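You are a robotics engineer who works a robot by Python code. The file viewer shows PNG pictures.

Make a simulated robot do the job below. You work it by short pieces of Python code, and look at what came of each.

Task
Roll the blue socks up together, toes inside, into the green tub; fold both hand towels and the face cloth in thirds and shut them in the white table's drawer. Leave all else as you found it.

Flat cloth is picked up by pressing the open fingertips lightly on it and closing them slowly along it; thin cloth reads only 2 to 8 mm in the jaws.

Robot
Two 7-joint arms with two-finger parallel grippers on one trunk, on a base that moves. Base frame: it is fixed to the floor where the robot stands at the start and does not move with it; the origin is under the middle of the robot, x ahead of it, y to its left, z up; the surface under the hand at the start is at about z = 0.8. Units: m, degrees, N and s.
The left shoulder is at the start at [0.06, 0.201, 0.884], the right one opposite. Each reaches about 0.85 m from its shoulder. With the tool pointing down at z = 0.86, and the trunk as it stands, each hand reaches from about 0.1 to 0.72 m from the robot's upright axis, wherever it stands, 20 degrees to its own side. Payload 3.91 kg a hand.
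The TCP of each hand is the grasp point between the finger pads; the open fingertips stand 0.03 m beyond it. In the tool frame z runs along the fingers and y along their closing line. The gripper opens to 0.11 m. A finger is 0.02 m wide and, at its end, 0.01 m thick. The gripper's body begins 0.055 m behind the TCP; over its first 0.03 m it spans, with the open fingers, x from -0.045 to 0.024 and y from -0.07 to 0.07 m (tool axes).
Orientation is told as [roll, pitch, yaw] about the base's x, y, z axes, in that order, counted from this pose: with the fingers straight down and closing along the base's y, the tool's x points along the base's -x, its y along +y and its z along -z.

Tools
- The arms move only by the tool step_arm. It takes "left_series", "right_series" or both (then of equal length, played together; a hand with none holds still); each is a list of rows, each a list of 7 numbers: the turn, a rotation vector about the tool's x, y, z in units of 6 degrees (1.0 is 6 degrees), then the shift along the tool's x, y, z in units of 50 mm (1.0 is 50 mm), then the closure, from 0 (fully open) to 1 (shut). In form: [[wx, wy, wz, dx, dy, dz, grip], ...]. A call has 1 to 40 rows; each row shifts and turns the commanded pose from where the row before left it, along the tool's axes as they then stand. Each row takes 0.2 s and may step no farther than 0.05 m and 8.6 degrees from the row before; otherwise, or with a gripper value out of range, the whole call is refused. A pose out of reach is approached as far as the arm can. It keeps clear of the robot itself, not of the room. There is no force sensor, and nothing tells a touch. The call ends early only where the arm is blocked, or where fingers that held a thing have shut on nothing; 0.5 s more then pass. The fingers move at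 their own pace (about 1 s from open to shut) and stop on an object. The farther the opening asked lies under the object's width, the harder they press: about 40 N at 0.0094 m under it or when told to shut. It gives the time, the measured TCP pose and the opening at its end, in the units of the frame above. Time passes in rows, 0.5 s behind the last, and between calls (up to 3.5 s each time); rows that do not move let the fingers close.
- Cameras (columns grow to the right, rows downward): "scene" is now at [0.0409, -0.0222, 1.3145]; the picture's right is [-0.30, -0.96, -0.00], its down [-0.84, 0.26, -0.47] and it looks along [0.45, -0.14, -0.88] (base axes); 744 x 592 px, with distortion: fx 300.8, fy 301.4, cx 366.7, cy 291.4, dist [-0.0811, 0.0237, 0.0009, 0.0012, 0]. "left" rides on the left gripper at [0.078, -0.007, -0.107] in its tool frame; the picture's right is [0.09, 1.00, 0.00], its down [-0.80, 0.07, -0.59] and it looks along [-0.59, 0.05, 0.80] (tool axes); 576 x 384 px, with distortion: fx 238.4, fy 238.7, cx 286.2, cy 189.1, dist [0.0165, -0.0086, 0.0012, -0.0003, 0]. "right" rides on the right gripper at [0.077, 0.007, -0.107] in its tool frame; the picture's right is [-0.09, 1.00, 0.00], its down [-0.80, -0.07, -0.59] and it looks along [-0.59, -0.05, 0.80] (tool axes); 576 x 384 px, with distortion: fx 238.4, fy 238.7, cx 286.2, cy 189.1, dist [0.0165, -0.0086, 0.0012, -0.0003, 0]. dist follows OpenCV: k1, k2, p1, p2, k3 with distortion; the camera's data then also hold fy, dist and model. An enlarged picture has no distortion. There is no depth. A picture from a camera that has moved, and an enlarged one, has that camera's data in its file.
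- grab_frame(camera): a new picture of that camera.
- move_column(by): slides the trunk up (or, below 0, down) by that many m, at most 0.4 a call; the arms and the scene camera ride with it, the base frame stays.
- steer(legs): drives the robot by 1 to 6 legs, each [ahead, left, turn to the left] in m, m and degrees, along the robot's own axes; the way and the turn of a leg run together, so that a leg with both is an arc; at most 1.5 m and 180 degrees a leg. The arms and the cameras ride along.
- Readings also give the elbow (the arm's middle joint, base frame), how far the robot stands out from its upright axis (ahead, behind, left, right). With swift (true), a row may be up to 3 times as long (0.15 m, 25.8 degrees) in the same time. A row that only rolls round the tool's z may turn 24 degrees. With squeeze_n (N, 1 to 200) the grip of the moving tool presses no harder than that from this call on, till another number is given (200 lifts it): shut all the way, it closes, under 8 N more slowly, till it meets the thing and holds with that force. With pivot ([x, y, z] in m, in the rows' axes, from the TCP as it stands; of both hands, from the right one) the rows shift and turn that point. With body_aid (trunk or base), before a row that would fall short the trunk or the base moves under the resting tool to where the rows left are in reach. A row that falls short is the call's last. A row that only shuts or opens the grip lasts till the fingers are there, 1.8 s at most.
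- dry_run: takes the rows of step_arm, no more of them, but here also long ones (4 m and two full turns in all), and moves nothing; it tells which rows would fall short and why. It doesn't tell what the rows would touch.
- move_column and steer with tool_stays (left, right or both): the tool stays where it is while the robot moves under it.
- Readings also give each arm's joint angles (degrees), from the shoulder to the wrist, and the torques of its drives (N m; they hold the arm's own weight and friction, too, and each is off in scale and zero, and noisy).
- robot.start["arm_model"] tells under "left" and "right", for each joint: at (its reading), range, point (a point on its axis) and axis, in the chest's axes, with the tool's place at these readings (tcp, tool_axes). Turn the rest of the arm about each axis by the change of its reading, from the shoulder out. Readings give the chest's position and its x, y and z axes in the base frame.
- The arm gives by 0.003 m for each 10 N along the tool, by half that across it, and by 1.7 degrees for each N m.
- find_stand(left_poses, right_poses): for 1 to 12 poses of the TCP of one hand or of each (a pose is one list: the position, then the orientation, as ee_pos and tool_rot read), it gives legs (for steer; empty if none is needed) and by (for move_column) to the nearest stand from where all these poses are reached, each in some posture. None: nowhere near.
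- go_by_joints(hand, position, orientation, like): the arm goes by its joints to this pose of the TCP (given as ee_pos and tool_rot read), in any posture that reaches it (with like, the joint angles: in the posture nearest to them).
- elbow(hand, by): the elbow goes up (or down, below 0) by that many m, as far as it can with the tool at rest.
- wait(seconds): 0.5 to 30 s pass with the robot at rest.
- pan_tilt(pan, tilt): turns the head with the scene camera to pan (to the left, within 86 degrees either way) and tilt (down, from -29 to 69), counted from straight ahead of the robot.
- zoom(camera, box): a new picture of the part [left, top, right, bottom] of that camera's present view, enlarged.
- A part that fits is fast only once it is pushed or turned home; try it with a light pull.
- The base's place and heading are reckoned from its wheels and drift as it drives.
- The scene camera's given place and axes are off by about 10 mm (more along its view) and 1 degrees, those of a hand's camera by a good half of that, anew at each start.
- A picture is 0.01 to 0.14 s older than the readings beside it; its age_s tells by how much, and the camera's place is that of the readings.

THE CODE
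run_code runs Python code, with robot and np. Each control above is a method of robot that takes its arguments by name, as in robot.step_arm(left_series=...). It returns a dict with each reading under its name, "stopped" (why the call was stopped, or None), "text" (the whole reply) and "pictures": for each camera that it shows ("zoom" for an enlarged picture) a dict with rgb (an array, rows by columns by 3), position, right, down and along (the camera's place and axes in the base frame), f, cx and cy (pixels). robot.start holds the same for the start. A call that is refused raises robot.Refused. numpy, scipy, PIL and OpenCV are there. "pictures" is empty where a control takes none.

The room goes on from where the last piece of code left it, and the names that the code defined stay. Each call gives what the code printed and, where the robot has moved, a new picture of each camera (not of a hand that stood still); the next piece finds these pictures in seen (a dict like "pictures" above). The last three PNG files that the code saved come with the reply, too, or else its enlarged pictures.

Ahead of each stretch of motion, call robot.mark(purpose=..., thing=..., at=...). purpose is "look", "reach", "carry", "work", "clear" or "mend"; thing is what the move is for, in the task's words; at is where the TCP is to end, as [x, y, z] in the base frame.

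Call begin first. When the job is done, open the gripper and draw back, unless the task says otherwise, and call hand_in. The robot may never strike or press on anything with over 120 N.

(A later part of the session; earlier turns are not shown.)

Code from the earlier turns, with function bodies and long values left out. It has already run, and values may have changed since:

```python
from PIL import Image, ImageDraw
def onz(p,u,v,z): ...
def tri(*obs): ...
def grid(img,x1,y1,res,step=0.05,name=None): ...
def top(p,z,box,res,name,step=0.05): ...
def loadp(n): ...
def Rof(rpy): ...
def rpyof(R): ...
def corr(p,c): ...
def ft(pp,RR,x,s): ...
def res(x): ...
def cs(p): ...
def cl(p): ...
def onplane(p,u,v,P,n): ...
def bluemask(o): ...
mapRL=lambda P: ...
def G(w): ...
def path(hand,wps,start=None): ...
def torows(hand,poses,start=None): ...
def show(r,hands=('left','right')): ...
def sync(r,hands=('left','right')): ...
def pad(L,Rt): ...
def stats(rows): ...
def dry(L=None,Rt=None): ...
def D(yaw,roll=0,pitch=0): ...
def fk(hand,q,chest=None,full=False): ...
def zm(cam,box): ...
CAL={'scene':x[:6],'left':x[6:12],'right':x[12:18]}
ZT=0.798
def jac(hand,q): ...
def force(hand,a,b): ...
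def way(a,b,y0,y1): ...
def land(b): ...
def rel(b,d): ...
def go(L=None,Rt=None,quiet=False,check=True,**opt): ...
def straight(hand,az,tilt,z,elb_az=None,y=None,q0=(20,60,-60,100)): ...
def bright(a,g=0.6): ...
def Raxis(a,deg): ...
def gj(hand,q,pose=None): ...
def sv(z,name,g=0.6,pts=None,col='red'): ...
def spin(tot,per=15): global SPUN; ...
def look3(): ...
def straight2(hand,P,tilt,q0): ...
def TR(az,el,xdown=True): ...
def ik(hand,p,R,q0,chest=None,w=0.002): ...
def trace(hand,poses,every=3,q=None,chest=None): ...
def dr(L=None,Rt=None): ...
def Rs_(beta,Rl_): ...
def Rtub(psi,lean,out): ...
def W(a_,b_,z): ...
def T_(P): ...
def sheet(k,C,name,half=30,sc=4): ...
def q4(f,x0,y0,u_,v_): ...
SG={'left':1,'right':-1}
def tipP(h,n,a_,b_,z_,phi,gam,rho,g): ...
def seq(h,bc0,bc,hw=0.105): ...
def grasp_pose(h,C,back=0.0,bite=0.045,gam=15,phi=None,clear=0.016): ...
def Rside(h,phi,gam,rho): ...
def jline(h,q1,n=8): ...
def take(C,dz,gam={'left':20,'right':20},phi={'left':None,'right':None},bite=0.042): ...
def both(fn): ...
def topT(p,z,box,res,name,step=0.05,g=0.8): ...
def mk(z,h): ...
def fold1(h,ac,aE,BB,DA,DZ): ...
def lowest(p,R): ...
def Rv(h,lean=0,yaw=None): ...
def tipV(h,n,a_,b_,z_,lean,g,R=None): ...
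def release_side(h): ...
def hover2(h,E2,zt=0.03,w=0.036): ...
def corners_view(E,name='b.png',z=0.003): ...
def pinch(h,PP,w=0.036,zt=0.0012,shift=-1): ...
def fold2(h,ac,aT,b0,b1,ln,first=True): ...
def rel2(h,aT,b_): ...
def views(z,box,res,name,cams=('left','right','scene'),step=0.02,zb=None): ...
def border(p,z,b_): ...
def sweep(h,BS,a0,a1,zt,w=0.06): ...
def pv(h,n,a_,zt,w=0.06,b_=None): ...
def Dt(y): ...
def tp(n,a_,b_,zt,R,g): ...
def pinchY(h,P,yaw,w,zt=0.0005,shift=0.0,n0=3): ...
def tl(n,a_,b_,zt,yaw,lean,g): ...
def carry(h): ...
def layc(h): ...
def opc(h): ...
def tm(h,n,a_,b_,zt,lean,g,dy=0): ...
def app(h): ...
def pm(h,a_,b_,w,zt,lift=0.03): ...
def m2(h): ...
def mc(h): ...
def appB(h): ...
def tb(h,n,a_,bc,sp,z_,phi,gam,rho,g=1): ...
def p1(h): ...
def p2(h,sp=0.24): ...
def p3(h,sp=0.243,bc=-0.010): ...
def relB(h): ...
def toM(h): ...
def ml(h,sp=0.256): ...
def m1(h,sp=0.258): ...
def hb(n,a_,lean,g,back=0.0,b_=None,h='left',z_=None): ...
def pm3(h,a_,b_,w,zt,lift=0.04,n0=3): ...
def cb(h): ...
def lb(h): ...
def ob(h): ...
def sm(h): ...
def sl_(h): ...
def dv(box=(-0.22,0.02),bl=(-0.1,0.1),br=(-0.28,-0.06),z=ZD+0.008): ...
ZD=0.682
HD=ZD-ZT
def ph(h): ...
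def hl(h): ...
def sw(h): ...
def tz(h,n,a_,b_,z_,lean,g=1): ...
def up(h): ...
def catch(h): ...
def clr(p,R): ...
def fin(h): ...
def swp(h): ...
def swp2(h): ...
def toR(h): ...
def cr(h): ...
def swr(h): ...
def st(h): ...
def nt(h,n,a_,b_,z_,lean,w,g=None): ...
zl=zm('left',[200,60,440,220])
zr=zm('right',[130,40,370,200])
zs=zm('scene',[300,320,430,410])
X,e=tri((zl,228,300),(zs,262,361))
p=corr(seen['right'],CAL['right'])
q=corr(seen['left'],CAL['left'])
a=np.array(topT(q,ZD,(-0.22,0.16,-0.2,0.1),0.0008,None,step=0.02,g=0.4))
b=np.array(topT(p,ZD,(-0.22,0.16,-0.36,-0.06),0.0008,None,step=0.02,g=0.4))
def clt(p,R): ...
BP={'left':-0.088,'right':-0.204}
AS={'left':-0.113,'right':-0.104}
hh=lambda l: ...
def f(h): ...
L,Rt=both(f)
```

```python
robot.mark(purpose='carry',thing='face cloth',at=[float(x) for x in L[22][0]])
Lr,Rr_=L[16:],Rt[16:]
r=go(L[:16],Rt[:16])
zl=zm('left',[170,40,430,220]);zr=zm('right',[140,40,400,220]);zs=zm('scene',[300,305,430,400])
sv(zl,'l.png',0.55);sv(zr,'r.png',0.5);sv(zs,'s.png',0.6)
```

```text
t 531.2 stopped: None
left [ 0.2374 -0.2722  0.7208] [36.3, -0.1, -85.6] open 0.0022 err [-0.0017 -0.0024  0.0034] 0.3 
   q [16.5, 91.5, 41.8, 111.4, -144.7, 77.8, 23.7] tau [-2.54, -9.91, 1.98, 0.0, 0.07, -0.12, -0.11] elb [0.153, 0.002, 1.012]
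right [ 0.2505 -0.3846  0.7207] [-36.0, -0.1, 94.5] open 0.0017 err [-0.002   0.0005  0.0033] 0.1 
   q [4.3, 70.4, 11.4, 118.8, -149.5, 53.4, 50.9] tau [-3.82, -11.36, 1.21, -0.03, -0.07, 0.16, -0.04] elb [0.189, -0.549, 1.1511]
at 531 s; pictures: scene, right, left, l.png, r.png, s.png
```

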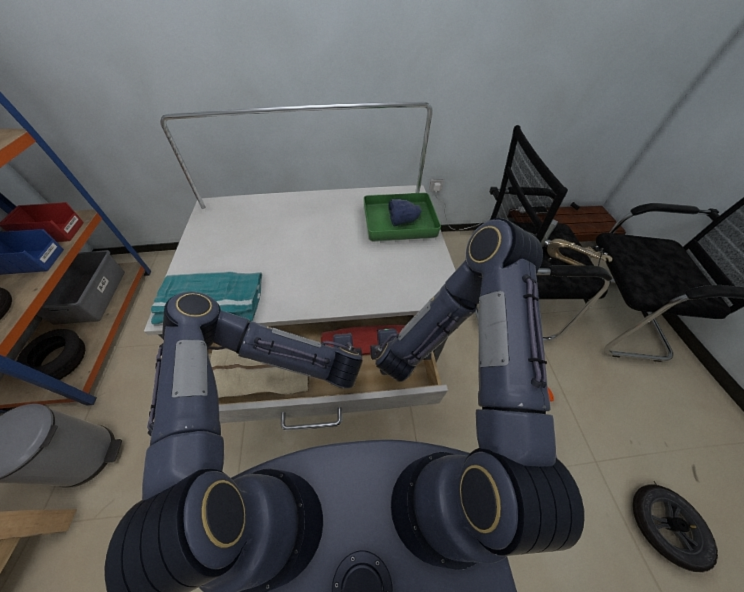

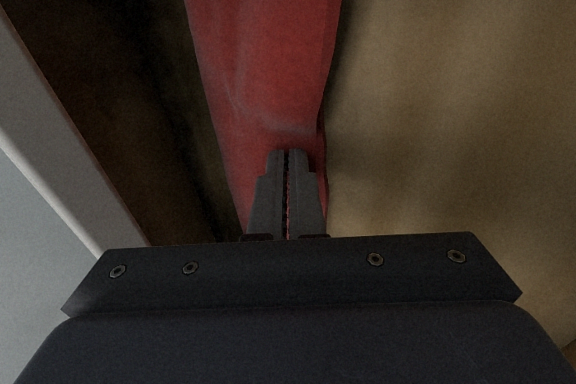

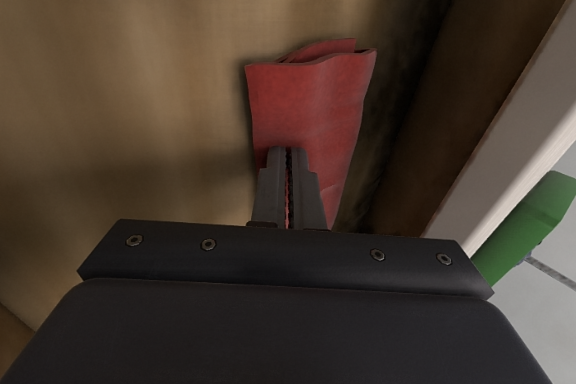

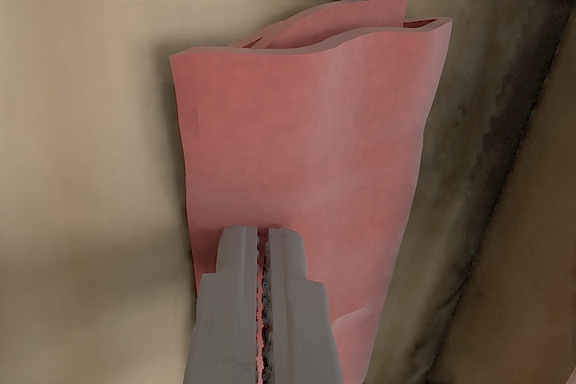

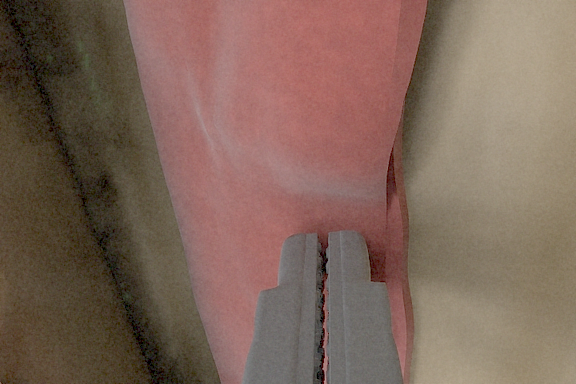

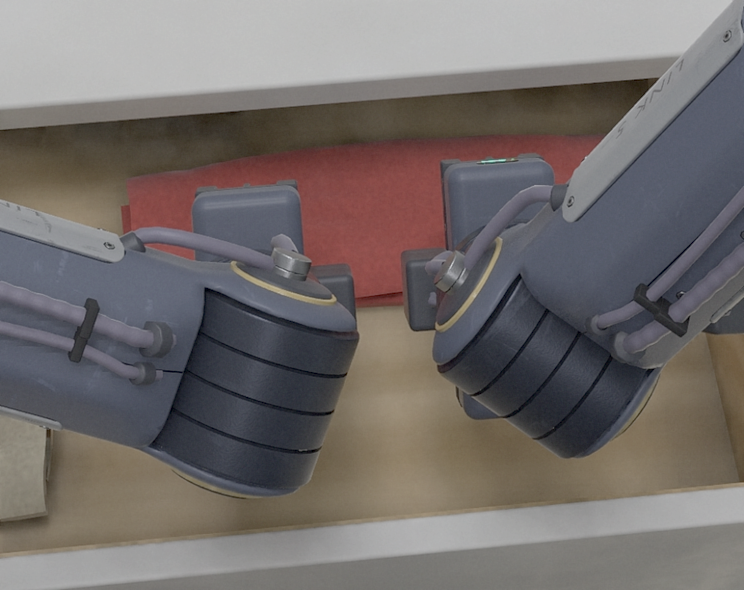

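```python
up=np.array([0,0,0.0015])
L=[(p+up,R,g) for p,R,g in Lr];Rt=[(p+up,R,g) for p,R,g in Rr_]
r=go(L,Rt)
dv(box=(-0.08,0.13),bl=(-0.2,0.04),br=(-0.32,-0.1),z=ZD+0.01)
```

```text
t 533.7 stopped: None
left [ 0.2805 -0.2681  0.7367] [54.1, 0.2, -85.6] open 0.0028 err [-0.0004 -0.0016  0.0006] 0.2 
   q [6.7, 87.5, 29.4, 109.2, -157.4, 80.3, 40.1] tau [-3.89, -12.76, 4.15, 1.18, -0.85, 0.6, -0.12] elb [0.168, -0.042, 1.05]
right [ 0.2895 -0.3826  0.7368] [-54.2, -0.1, 94.4] open 0.002 err [-0.0005 -0.0005  0.0007] 0.2 
   q [-10.1, 74.4, -4.6, 117.3, -162.4, 66.1, 75.2] tau [-5.61, -14.27, 1.6, 0.98, -0.09, 1.04, -0.07] elb [0.186, -0.465, 1.155]
at 534 s; pictures: scene, right, left, a.png
```

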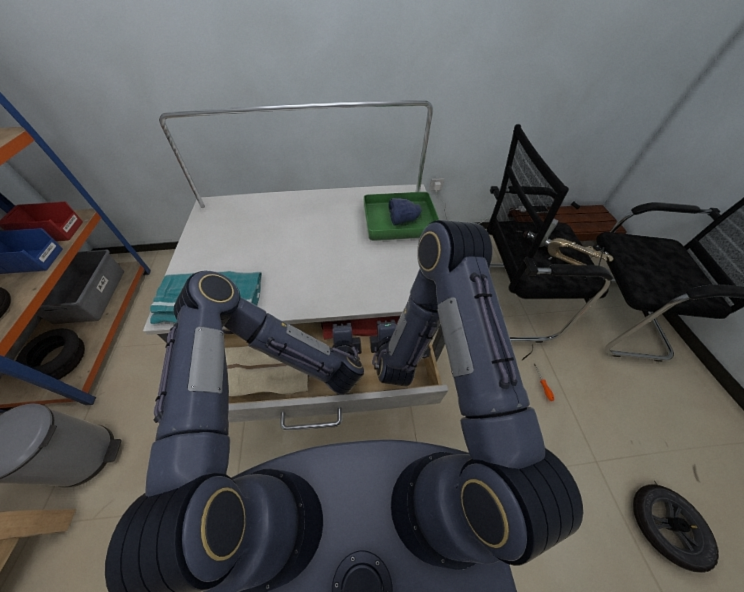

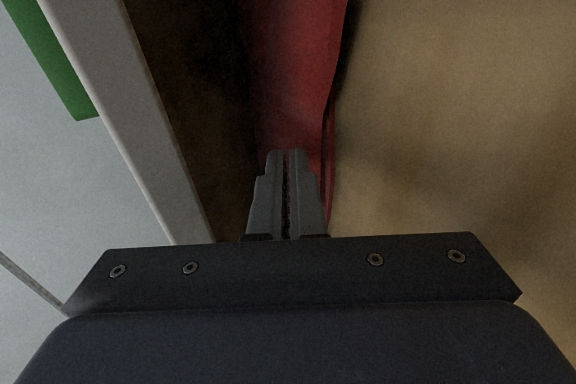

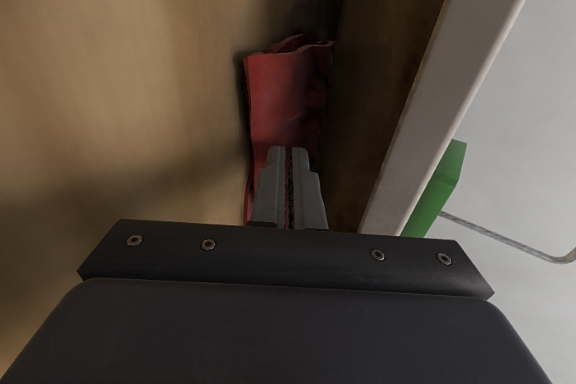

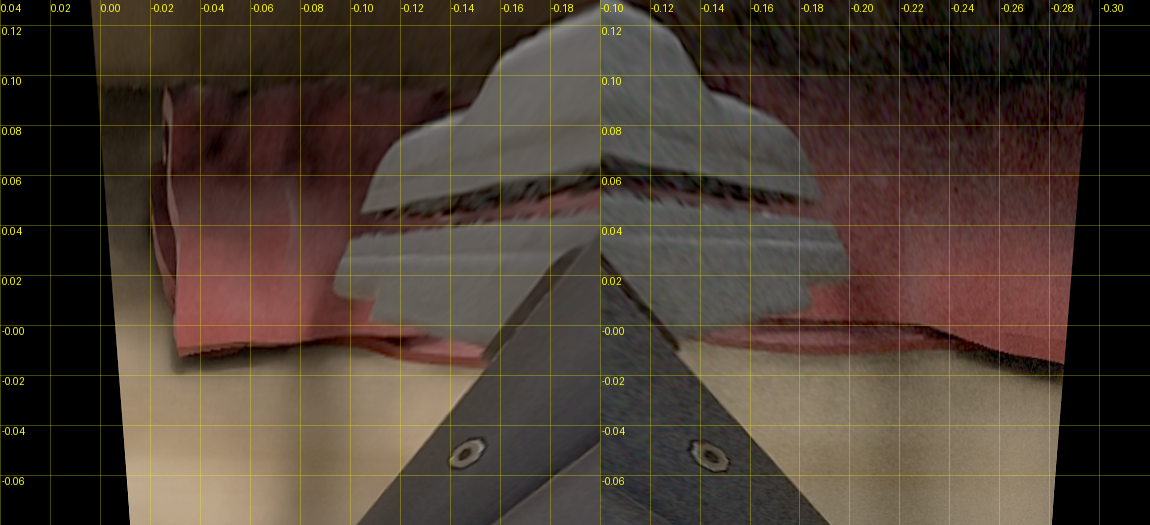

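```python
zl=zm('left',[200,10,380,160]);sv(zl,'l.png',0.4)
sv(corr(seen['right'],CAL['right']),'r.png',0.4)
zs=zm('scene',[140,255,280,340]);sv(zs,'s.png',0.7)
```

```text
at 534 s; pictures: l.png, r.png, s.png
```

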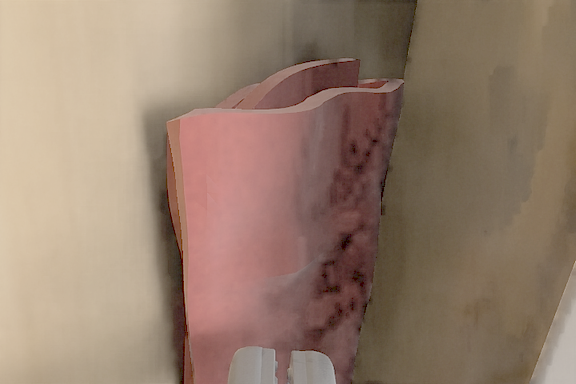

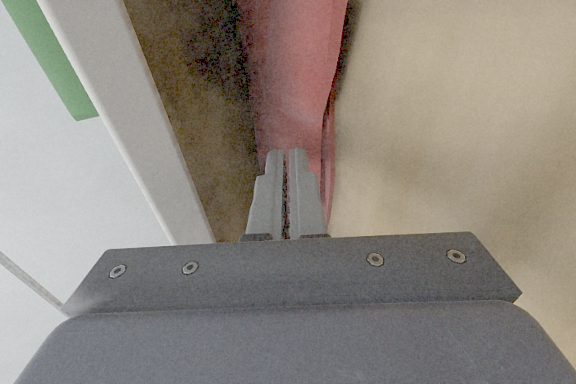

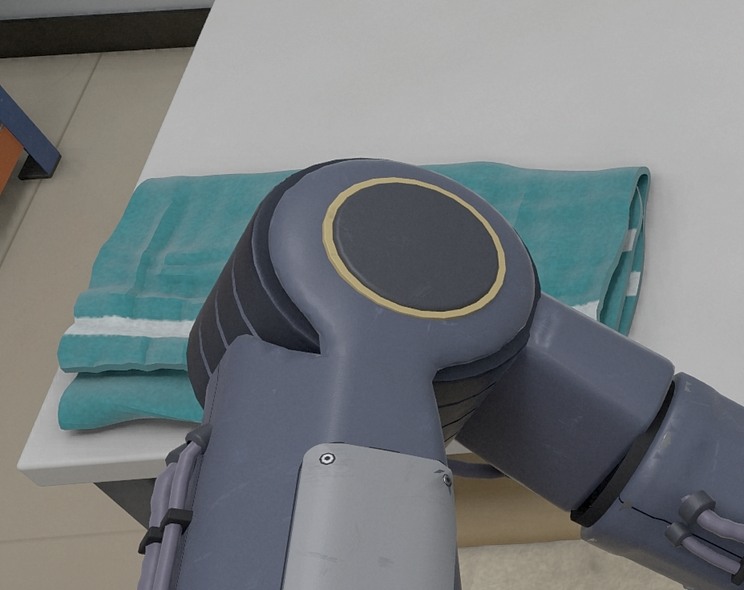

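```python
BT={'left':0.425,'right':0.17}
def f(h,lean=32):
    b0=BP[h];b1=BT[h]
    return [tm(h,4,-0.05,b0,HD+0.075,42,G(0.01)),tm(h,5,-0.085,b0+(b1-b0)*0.2,0.04,34,G(0.02)),nt(h,13,-0.02,b1,0.035-HD,lean,0.036)]
L,Rt=both(f)
print([float(clr(p,R)) for p,R,g in L]);print([clt(p,R) for p,R,g in L]);dr(L,Rt)
def pose(w): 
    return [float(x) for x in w[1]]+[float(x) for x in rpy(w[2])]
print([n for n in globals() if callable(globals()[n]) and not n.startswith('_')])
```

```text
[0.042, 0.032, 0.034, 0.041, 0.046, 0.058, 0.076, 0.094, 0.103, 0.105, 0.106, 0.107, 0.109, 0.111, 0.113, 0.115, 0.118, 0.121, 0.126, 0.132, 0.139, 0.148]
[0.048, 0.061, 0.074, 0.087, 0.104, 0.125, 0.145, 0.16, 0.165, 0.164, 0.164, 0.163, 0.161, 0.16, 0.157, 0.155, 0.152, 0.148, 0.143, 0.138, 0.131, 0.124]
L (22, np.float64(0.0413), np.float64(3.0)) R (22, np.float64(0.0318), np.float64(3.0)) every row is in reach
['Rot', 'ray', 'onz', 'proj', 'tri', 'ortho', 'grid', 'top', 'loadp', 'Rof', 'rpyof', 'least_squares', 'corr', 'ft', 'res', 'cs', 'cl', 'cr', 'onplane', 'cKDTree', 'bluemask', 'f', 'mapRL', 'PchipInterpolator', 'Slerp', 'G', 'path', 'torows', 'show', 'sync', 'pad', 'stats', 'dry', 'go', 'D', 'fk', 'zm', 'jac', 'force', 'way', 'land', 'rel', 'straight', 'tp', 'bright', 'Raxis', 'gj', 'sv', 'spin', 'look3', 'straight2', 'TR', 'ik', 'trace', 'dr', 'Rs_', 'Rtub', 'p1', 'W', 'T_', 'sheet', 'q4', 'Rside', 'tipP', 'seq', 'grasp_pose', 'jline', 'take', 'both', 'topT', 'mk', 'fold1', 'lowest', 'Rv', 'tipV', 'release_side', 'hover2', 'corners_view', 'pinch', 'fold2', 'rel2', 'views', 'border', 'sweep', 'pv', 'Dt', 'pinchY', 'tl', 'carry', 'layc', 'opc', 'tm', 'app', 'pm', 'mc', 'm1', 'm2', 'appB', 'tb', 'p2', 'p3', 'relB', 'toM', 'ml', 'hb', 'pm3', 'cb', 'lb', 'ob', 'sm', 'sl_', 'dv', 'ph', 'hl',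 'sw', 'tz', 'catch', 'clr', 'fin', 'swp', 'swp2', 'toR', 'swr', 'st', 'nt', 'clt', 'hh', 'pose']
at 534 s; pictures: scene
```

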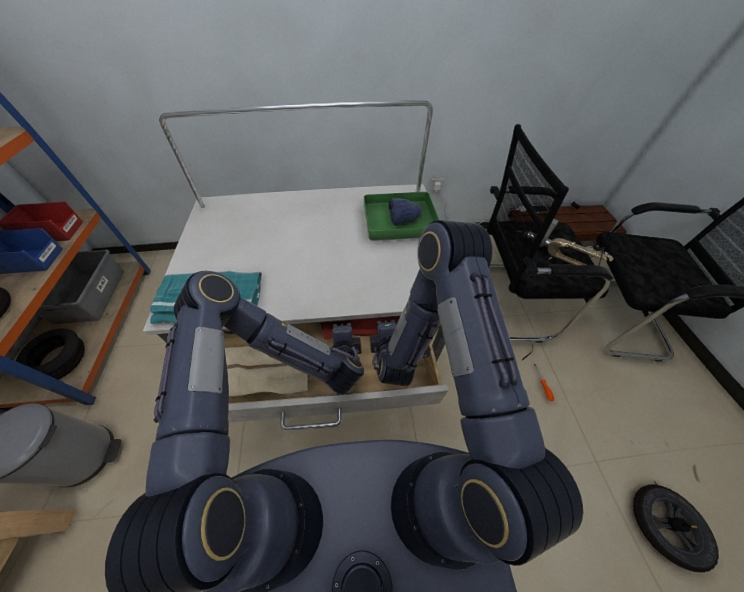

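```python
BD={'left':-0.02,'right':-0.275}
def f2(h):
    b0=BP[h];b1=BT[h];b2=BD[h]
    return [tm(h,2,-0.05,b0,HD+0.075,42,0.9),tm(h,2,-0.085,b0+(b1-b0)*0.2,0.04,34,0.9),nt(h,4,-0.02,b1,0.035-HD,32,0.036),nt(h,2,0.025,b1,0.003-HD,32,0.005),
            tm(h,3,0.04,b1-0.01,0.15,32,1),tm(h,4,0.0,b1-0.1,0.31,32,1),tm(h,5,-0.06,b2,0.24,25,1),tm(h,2,-0.03,b2,HD+0.31,20,1),tm(h,4,-0.2,b2,HD+0.17,5,1),tm(h,4,-0.03,b2,HD+0.035,10,1)]
L2,R2=both(f2);dr(L2,R2)
```

```text
L (32, np.float64(0.1386), np.float64(6.0)) R (32, np.float64(0.1022), np.float64(6.0)) every row is in reach
at 534 s; pictures: scene
```

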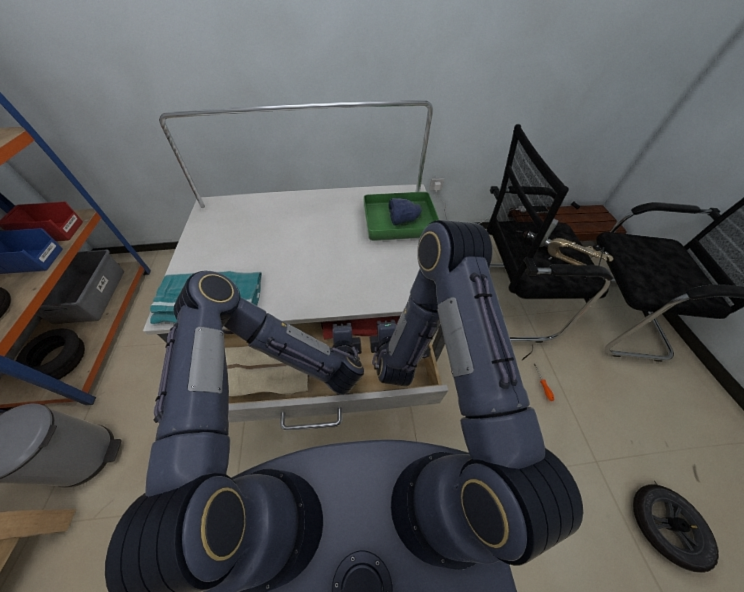

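```python
robot.mark(purpose='reach',thing='teal hand towel',at=[float(x) for x in L[-1][0]])
r=go(L,Rt)
zl=zm('left',[200,30,480,220]);zr=zm('right',[90,30,370,220]);zs=zm('scene',[135,255,285,345])
sv(zl,'l.png',0.7);sv(zr,'r.png',0.6);sv(zs,'s.png',0.7)
```

```text
t 539.5 stopped: None
left [0.2409 0.244  0.8686] [32.4, 0.0, -85.3] open 0.0364 err [-0.0014 -0.0011  0.0006] 0.4 
   q [78.3, 44.6, 53.3, 92.3, -57.7, 27.7, -96.4] tau [-2.41, -14.55, 4.95, -3.1, -0.04, -0.65, -0.14] elb [-0.138, 0.194, 1.199]
right [ 0.2616 -0.0091  0.8692] [-32.3, -0.2, 94.6] open 0.0364 err [-0.0007  0.      0.0012] 0.4 
   q [-47.0, 80.0, 13.7, 58.8, -67.1, 55.7, 0.0] tau [-4.58, -20.72, 1.86, -4.39, -0.48, 0.05, -0.08] elb [0.078, -0.286, 1.191]
at 539 s; pictures: scene, right, left, l.png, r.png, s.png
```

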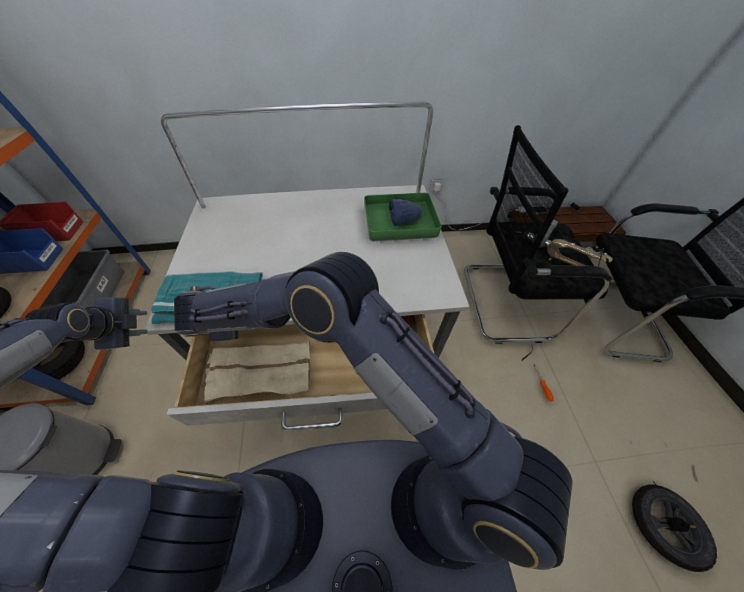

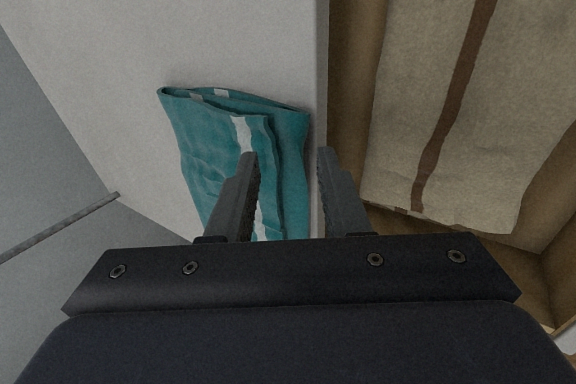

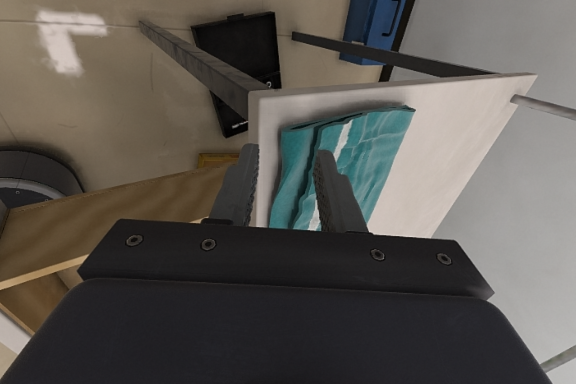

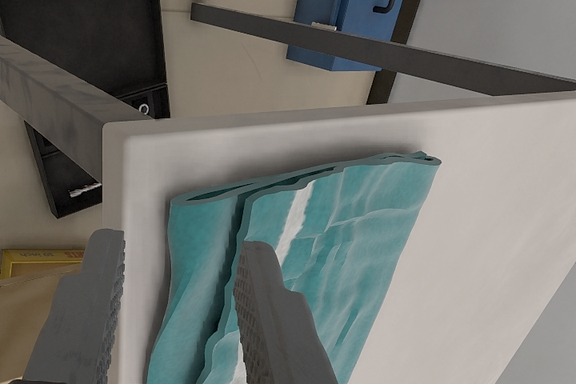

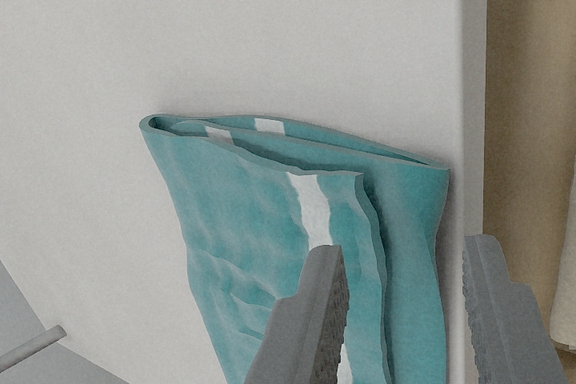

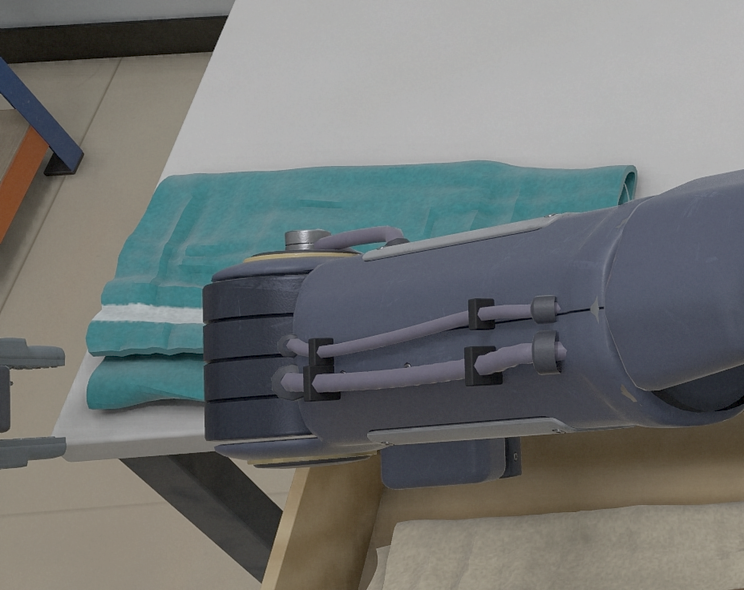

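```python
for nm,o in [('creaseL',((zl,171,200),(zs,89,404))),('hemL',((zl,250,198),(zs,90,352))),('farL',((zl,440,161),(zs,165,178))),('farR',((zr,141,122),(zs,636,168)))]:
    X,e=tri(*o);print(nm,T_(X)-[0,0,ZT],e)
for h_ in (0.005,0.012):
    print(h_,'creaseL',[T_(onz(zl,u,v,ZT+h_))[:2].round(3).tolist() for u,v in [(171,200),(168,240),(165,290),(152,350)]],'\n  creaseR',[T_(onz(zr,u,v,ZT+h_))[:2].round(3).tolist() for u,v in [(448,170),(436,230),(440,290),(446,360)]])
for h_ in (0.015,0.022):
    print(h_,'hemL',[T_(onz(zl,u,v,ZT+h_))[:2].round(3).tolist() for u,v in [(246,198),(236,260),(225,320),(205,370)]],'\n  hemR',[T_(onz(zr,u,v,ZT+h_))[:2].round(3).tolist() for u,v in [(363,174),(372,225),(385,270),(390,360)]])
print('table',T_(onz(zl,122,136,ZT)),T_(onz(zl,122,220,ZT)),T_(onz(zr,463,30,ZT)),T_(onz(zr,463,200,ZT)))
print('scene crease',[T_(onz(zs,u,v,ZT+0.005))[:2].round(3).tolist() for u,v in [(89,404),(110,409),(160,400),(200,400)]])
```

```text
creaseL [0.0141 0.4283 0.0069] [0.0024, 0.0024]
hemL [0.0426 0.4302 0.0194] [0.0012, 0.0012]
farL [0.1761 0.4314 0.0168] [0.0008, 0.0008]
farR [0.1583 0.1402 0.0196] [0.0015, 0.0015]
0.005 creaseL [[0.012, 0.428], [0.013, 0.41], [0.013, 0.385], [0.008, 0.352]] 
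  creaseR [[0.001, 0.151], [0.007, 0.176], [0.007, 0.203], [0.005, 0.242]]
0.012 creaseL [[0.008, 0.431], [0.008, 0.415], [0.009, 0.391], [0.004, 0.359]] 
  creaseR [[-0.002, 0.148], [0.003, 0.172], [0.003, 0.198], [0.001, 0.235]]
0.015 hemL [[0.043, 0.428], [0.043, 0.399], [0.043, 0.366], [0.035, 0.336]] 
  hemR [[0.032, 0.153], [0.031, 0.173], [0.027, 0.193], [0.03, 0.244]]
0.022 hemL [[0.037, 0.432], [0.037, 0.404], [0.037, 0.372], [0.029, 0.344]] 
  hemR [[0.026, 0.15], [0.025, 0.169], [0.021, 0.188], [0.025, 0.236]]
table [-0.0072  0.4529  0.798 ] [-0.0066  0.4205  0.798 ] [-0.0022  0.1091  0.798 ] [-0.0019  0.1639  0.798 ]
scene crease [[0.018, 0.431], [0.014, 0.418], [0.017, 0.392], [0.015, 0.369]]
at 539 s; pictures: none, as the robot has not moved
```

```python
def ftp(h,n,a_,b_,z_,lean,w,g=None):
    l=np.radians(lean);return tm(h,n,a_-w/2*np.cos(l),b_,z_-w/2*np.sin(l),lean,G(w) if g is None else g)
BT={'left':0.408,'right':0.171};AL={'left':0.029,'right':0.0215};EDG={'left':-0.007,'right':-0.002}
def f(h):
    b_=BT[h];e=EDG[h]
    return [ftp(h,4,AL[h]-0.002,b_,0.03,35,0.058),ftp(h,4,AL[h],b_,0.0045,35,0.058),ftp(h,6,e+0.006,b_,0.0045,50,0.04)]
L,Rt=both(f)
robot.mark(purpose='reach',thing='teal hand towel',at=[float(x) for x in L[-1][0]])
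r=go(L,Rt)
zl=zm('left',[220,60,420,200]);zr=zm('right',[150,60,350,200])
sv(zl,'l.png',0.7);sv(zr,'r.png',0.6)
```

```text
t 542.9 stopped: None
left [0.2282 0.226  0.809 ] [50.8, -0.1, -85.6] open 0.0406 err [ 0.0007 -0.0009  0.0025] 0.8 
   q [71.9, 46.0, 27.7, 101.3, -68.3, -15.6, -85.9] tau [0.04, -12.87, 1.77, -1.13, -0.13, 0.26, -0.1] elb [-0.11, 0.192, 1.195]
right [ 0.2513 -0.0081  0.81  ] [-50.5, -0.2, 94.5] open 0.0406 err [0.0003 0.0009 0.0035] 0.5 
   q [-58.3, 88.1, -2.2, 64.6, -83.3, 48.6, 30.1] tau [-3.8, -17.52, 0.65, -2.28, 0.1, -0.05, -0.03] elb [0.024, -0.232, 1.162]
at 543 s; pictures: scene, right, left, l.png, r.png
```

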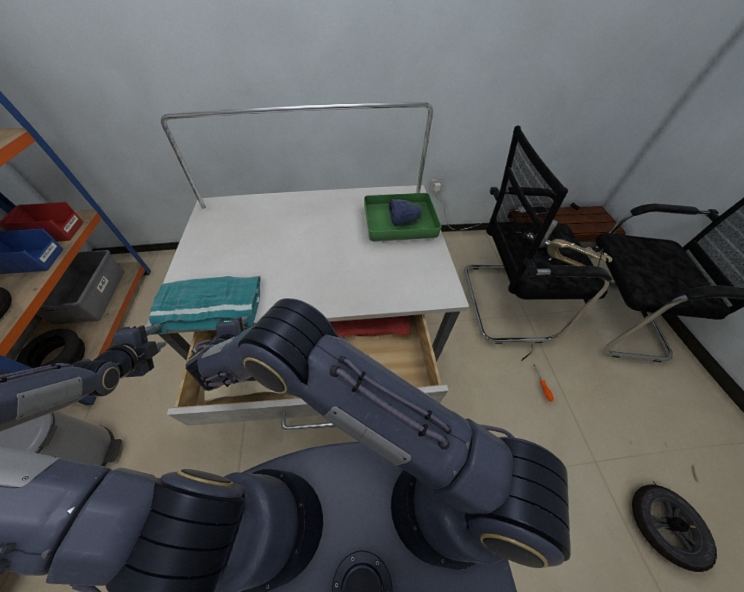

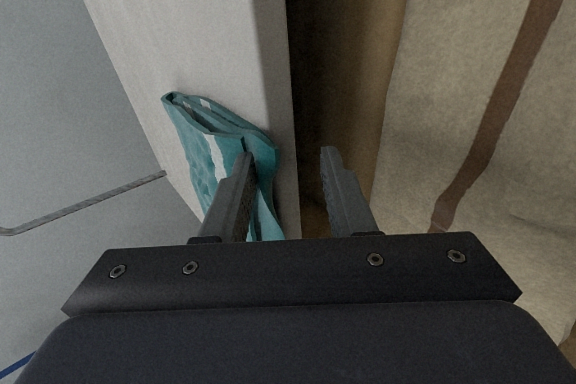

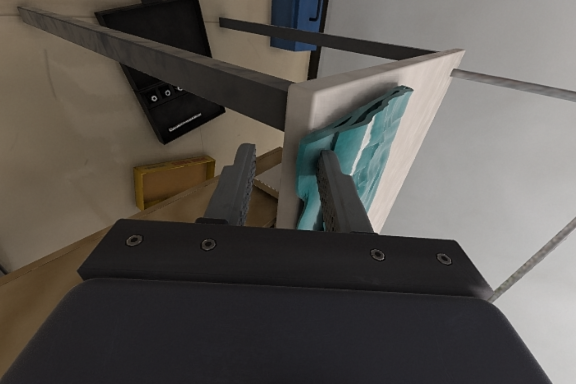

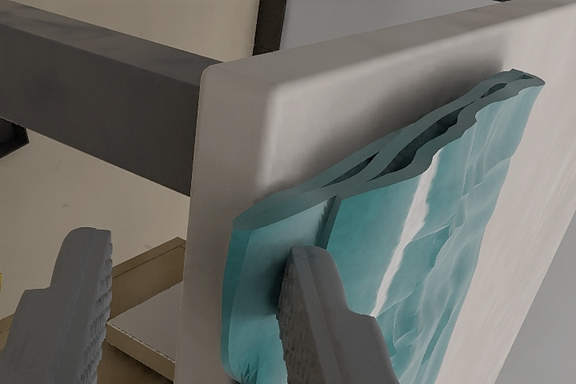

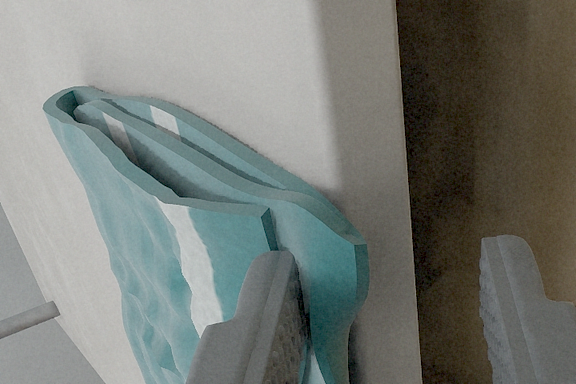

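```python
def f(h):
    b_=BT[h];e=EDG[h]
    return [ftp(h,4,e+0.004,b_,0.0065,52,0.016),ftp(h,3,e-0.001,b_,0.009,52,0.006),ftp(h,2,e-0.001,b_,0.009,52,0.006,1.0),ftp(h,4,e+0.002,b_,0.04,46,0.006,1.0)]
L,Rt=both(f)
robot.mark(purpose='reach',thing='teal hand towel',at=[float(x) for x in L[8][0]])
r=go(L,Rt)
zl=zm('left',[220,60,420,200]);zr=zm('right',[150,60,350,200])
sv(zl,'l.png',0.7);sv(zr,'r.png',0.6)
```

```text
t 546.9 stopped: None
left [0.235  0.2263 0.8569] [46.2, 0.1, -85.8] open 0.0059 err [-0.0006 -0.0012  0.0002] 0.4 
   q [88.8, 51.5, 60.7, 101.7, -87.8, 13.2, -75.5] tau [-1.3, -14.52, 5.46, -1.62, -0.09, -0.88, -0.18] elb [-0.182, 0.21, 1.161]
right [ 0.2582 -0.0091  0.8577] [-46.3, -0.2, 94.5] open 0.005 err [-0.001  -0.0007  0.001 ] 0.4 
   q [-55.0, 81.3, 2.9, 65.5, -78.8, 50.7, 19.8] tau [-3.94, -20.7, 0.34, -4.12, -0.62, 0.35, -0.05] elb [0.041, -0.258, 1.195]
at 547 s; pictures: scene, right, left, l.png, r.png
```

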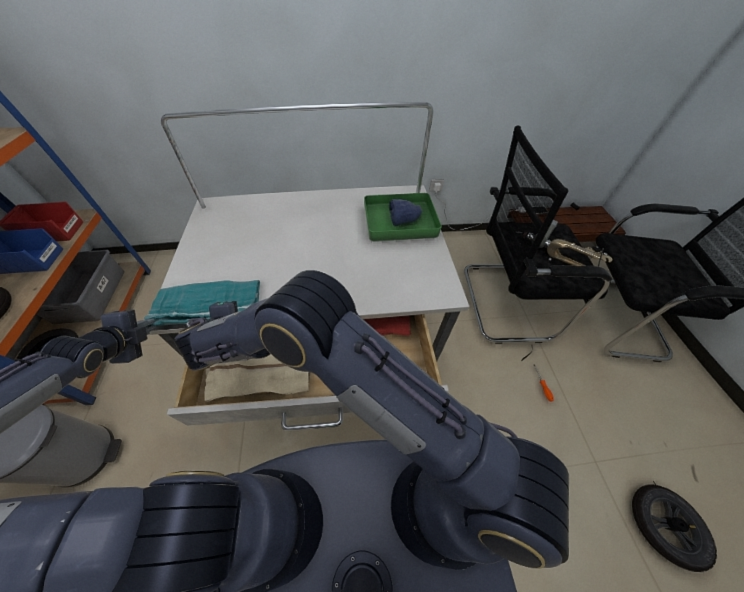

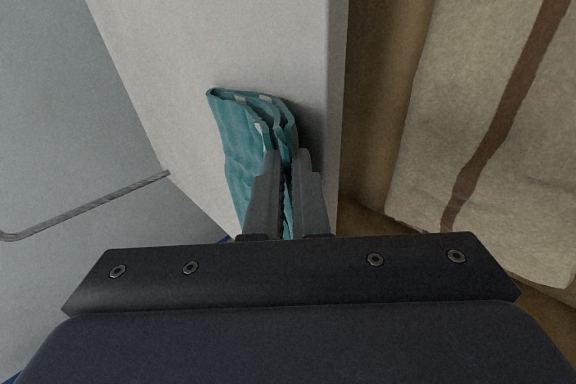

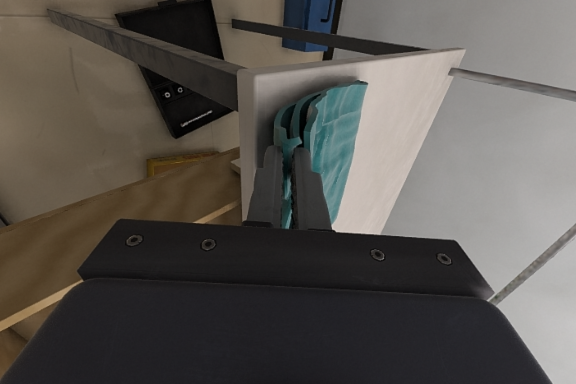

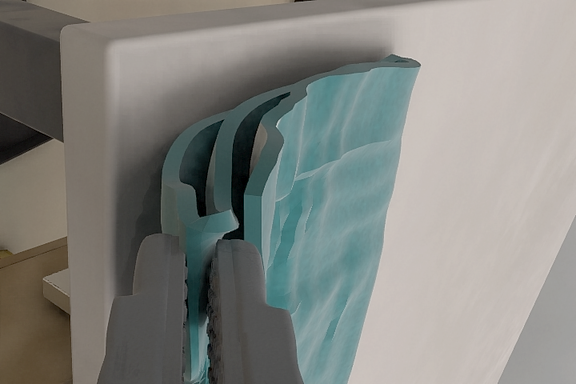

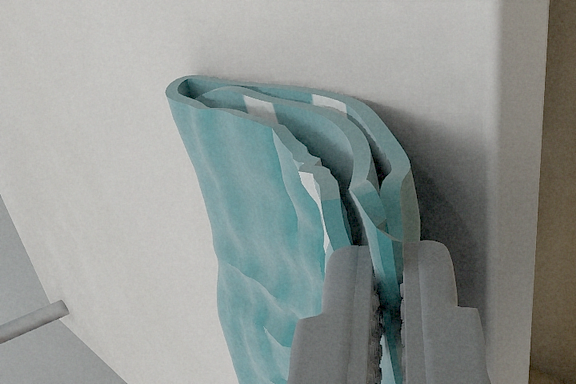

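```python
BC=0.2895
def f(h):
    s=SG[h]
    return [tm(h,5,0.035,BC-0.008+s*0.1195,0.14,36,1.0),tm(h,8,0.045,BC-0.04+s*0.1205,0.30,32,1.0),tm(h,5,0.0,BC-0.11+s*0.121,0.345,30,1.0),tm(h,9,-0.06,-0.05+s*0.1215,0.30,24,1.0),tm(h,8,-0.065,-0.153+s*0.1215,HD+0.365,18,1.0)]
L,Rt=both(f)
robot.mark(purpose='carry',thing='teal hand towel',at=[float(x) for x in L[-1][0]])
r=go(L,Rt)
zl=zm('left',[190,50,370,190]);zr=zm('right',[210,50,390,190]);zs=zm('scene',[280,260,470,410])
sv(zl,'l.png',0.7);sv(zr,'r.png',0.6);sv(zs,'s.png',0.7)
```

```text
t 554.4 stopped: None
left [ 0.2228 -0.2174  1.0755] [18.6, 0.2, -85.5] open 0.0045 err [-0.0018 -0.0032 -0.    ] 0.6 
   q [13.9, 31.1, 63.8, 103.7, -57.9, 74.8, -23.4] tau [-2.35, -9.92, 2.86, -5.16, -0.63, 0.27, -0.1] elb [-0.005, 0.041, 1.311]
right [ 0.2417 -0.459   1.0764] [-18.2, -0.2, 94.6] open 0.005 err [-0.002  -0.0025  0.0009] 0.3 
   q [-3.1, 7.9, 15.6, 108.5, -31.9, 55.8, -58.7] tau [-2.44, -8.59, 1.43, -5.05, -0.57, 0.15, -0.04] elb [-0.077, -0.62, 1.369]
at 555 s; pictures: scene, right, left, l.png, r.png, s.png
```

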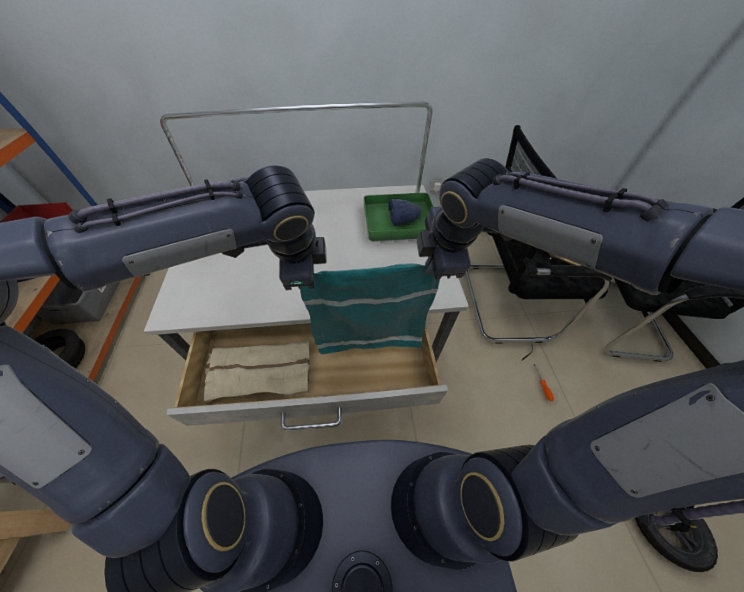

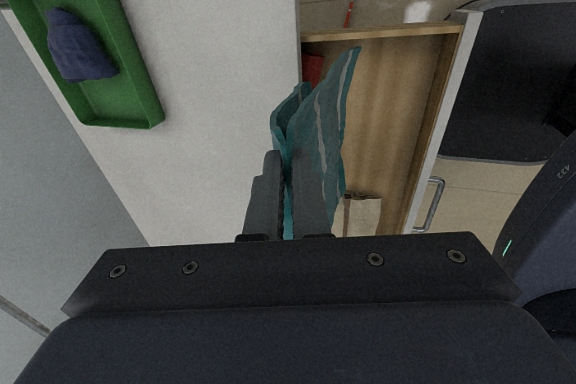

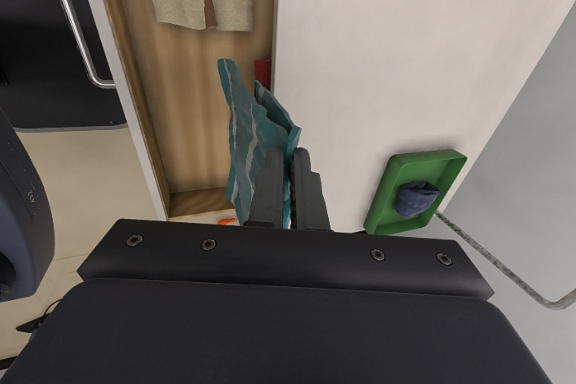

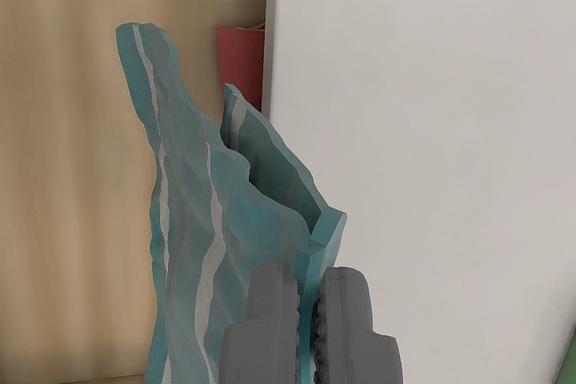

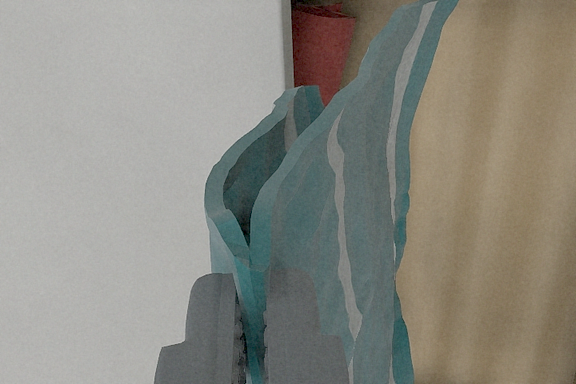

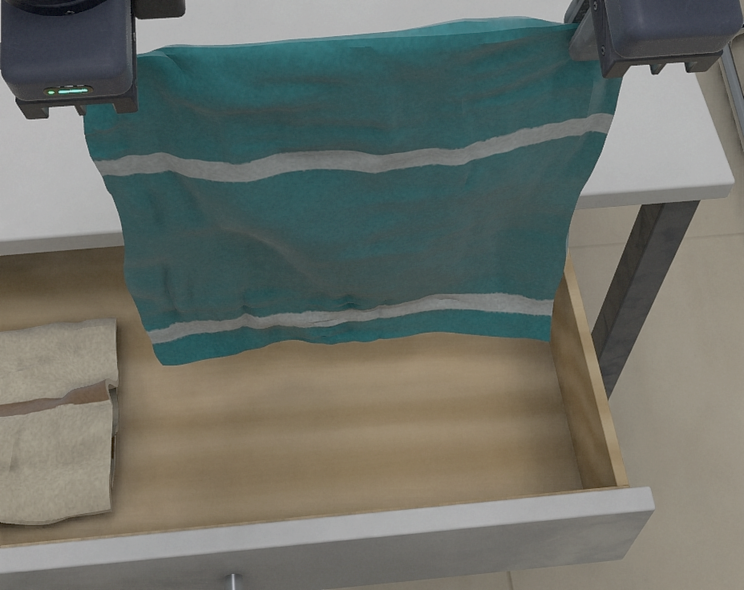

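```python
pr=corr(seen['right'],CAL['right']);pl=corr(seen['left'],CAL['left'])
for nm,o in [('longL',((zl,119,26),(zs,162,365))),('longR',((pr,361,46),(zs,551,341))),('midstripeL',((zl,210,143),(zs,97,168))),('midstripeR',((zr,338,122),(zs,611,122)))]:
    X,e=tri(*o);print(nm,T_(X)-[0,0,ZD],e)
for h_ in (0.19,0.2,0.21,0.22,0.23): print(h_,T_(onz(zl,228,85,ZD+h_))[:2],T_(onz(zr,315,87,ZD+h_))[:2])
for h_ in (0.04,0.05,0.06): print(h_,[T_(onz(zs,u,v,ZD+h_))[:2].round(3).tolist() for u,v in [(162,365),(230,355),(300,342),(350,341),(430,333),(500,337),(551,341)]])
print('beige edge',[T_(onz(zs,u,v,ZD+0.01))[:2].round(3).tolist() for u,v in [(116,320),(118,390),(116,450),(110,510)]])
print('wall',[T_(onz(zs,u,v,ZD))[:2].round(3).tolist() for u,v in [(556,380),(580,490)]])
```

```text
longL [-0.0808 -0.0243  0.0576] [0.0028, 0.0028]
longR [-0.0825 -0.3049  0.0509] [0.0001, 0.0001]
midstripeL [-0.0771 -0.0176  0.2946] [0.001, 0.001]
midstripeR [-0.0714 -0.302   0.2971] [0.0006, 0.0006]
0.19 [-0.0483 -0.0235] [-0.0367 -0.2864]
0.2 [-0.0506 -0.0213] [-0.0393 -0.2887]
0.21 [-0.0529 -0.0191] [-0.0419 -0.291 ]
0.22 [-0.0552 -0.0169] [-0.0445 -0.2933]
0.23 [-0.0575 -0.0146] [-0.0471 -0.2956]
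0.04 [[-0.07, -0.025], [-0.067, -0.074], [-0.061, -0.125], [-0.064, -0.161], [-0.063, -0.22], [-0.071, -0.271], [-0.077, -0.308]]
0.05 [[-0.075, -0.026], [-0.072, -0.074], [-0.066, -0.125], [-0.069, -0.161], [-0.068, -0.219], [-0.076, -0.269], [-0.082, -0.305]]
0.06 [[-0.08, -0.027], [-0.077, -0.075], [-0.071, -0.124], [-0.074, -0.16], [-0.073, -0.217], [-0.08, -0.267], [-0.087, -0.302]]
beige edge [[-0.015, 0.014], [-0.073, 0.011], [-0.119, 0.011], [-0.161, 0.015]]
wall [[-0.09, -0.315], [-0.174, -0.314]]
at 555 s; pictures: none, as the robot has not moved
```

```python
BC=-0.143
def f(h):
    b_=BC+SG[h]*0.1215;d=0.002 if h=='right' else -0.002
    return [tm(h,n,a_,b_,HD+z_+d,l,1.0) for n,a_,z_,l in[(5,-0.02,0.328,15),(2,-0.022,0.318,15),(4,-0.075,0.296,12),(4,-0.125,0.25,8),(4,-0.17,0.202,4),(5,-0.199,0.166,2)]]
L,Rt=both(f)
robot.mark(purpose='work',thing='teal hand towel',at=[float(x) for x in L[-1][0]])
r=go(L,Rt)
zl=zm('left',[230,50,470,210]);zr=zm('right',[110,40,350,200]);zs=zm('scene',[290,305,460,430])
sv(zl,'l.png',0.7);sv(zr,'r.png',0.6);sv(zs,'s.png',0.7)
```

```text
t 559.8 stopped: None
left [ 0.098  -0.2169  0.8755] [2.5, 0.0, -85.6] open 0.0045 err [-0.0005 -0.0028 -0.0005] 0.5 
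   q [13.7, 46.5, 49.9, 130.4, -71.7, 56.7, 1.1] tau [-2.66, -10.04, 2.52, -1.21, -0.06, 0.34, -0.08] elb [0.064, 0.042, 1.252]
right [ 0.1157 -0.4585  0.8805] [-2.0, -0.4, 94.4] open 0.005 err [-0.0018 -0.0021  0.0005] 0.4 
   q [-4.1, 23.4, 6.5, 135.6, -47.0, 31.3, -37.6] tau [-2.87, -8.97, 0.8, -1.59, -0.12, 0.5, -0.06] elb [0.009, -0.598, 1.348]
at 560 s; pictures: scene, right, left, l.png, r.png, s.png
```

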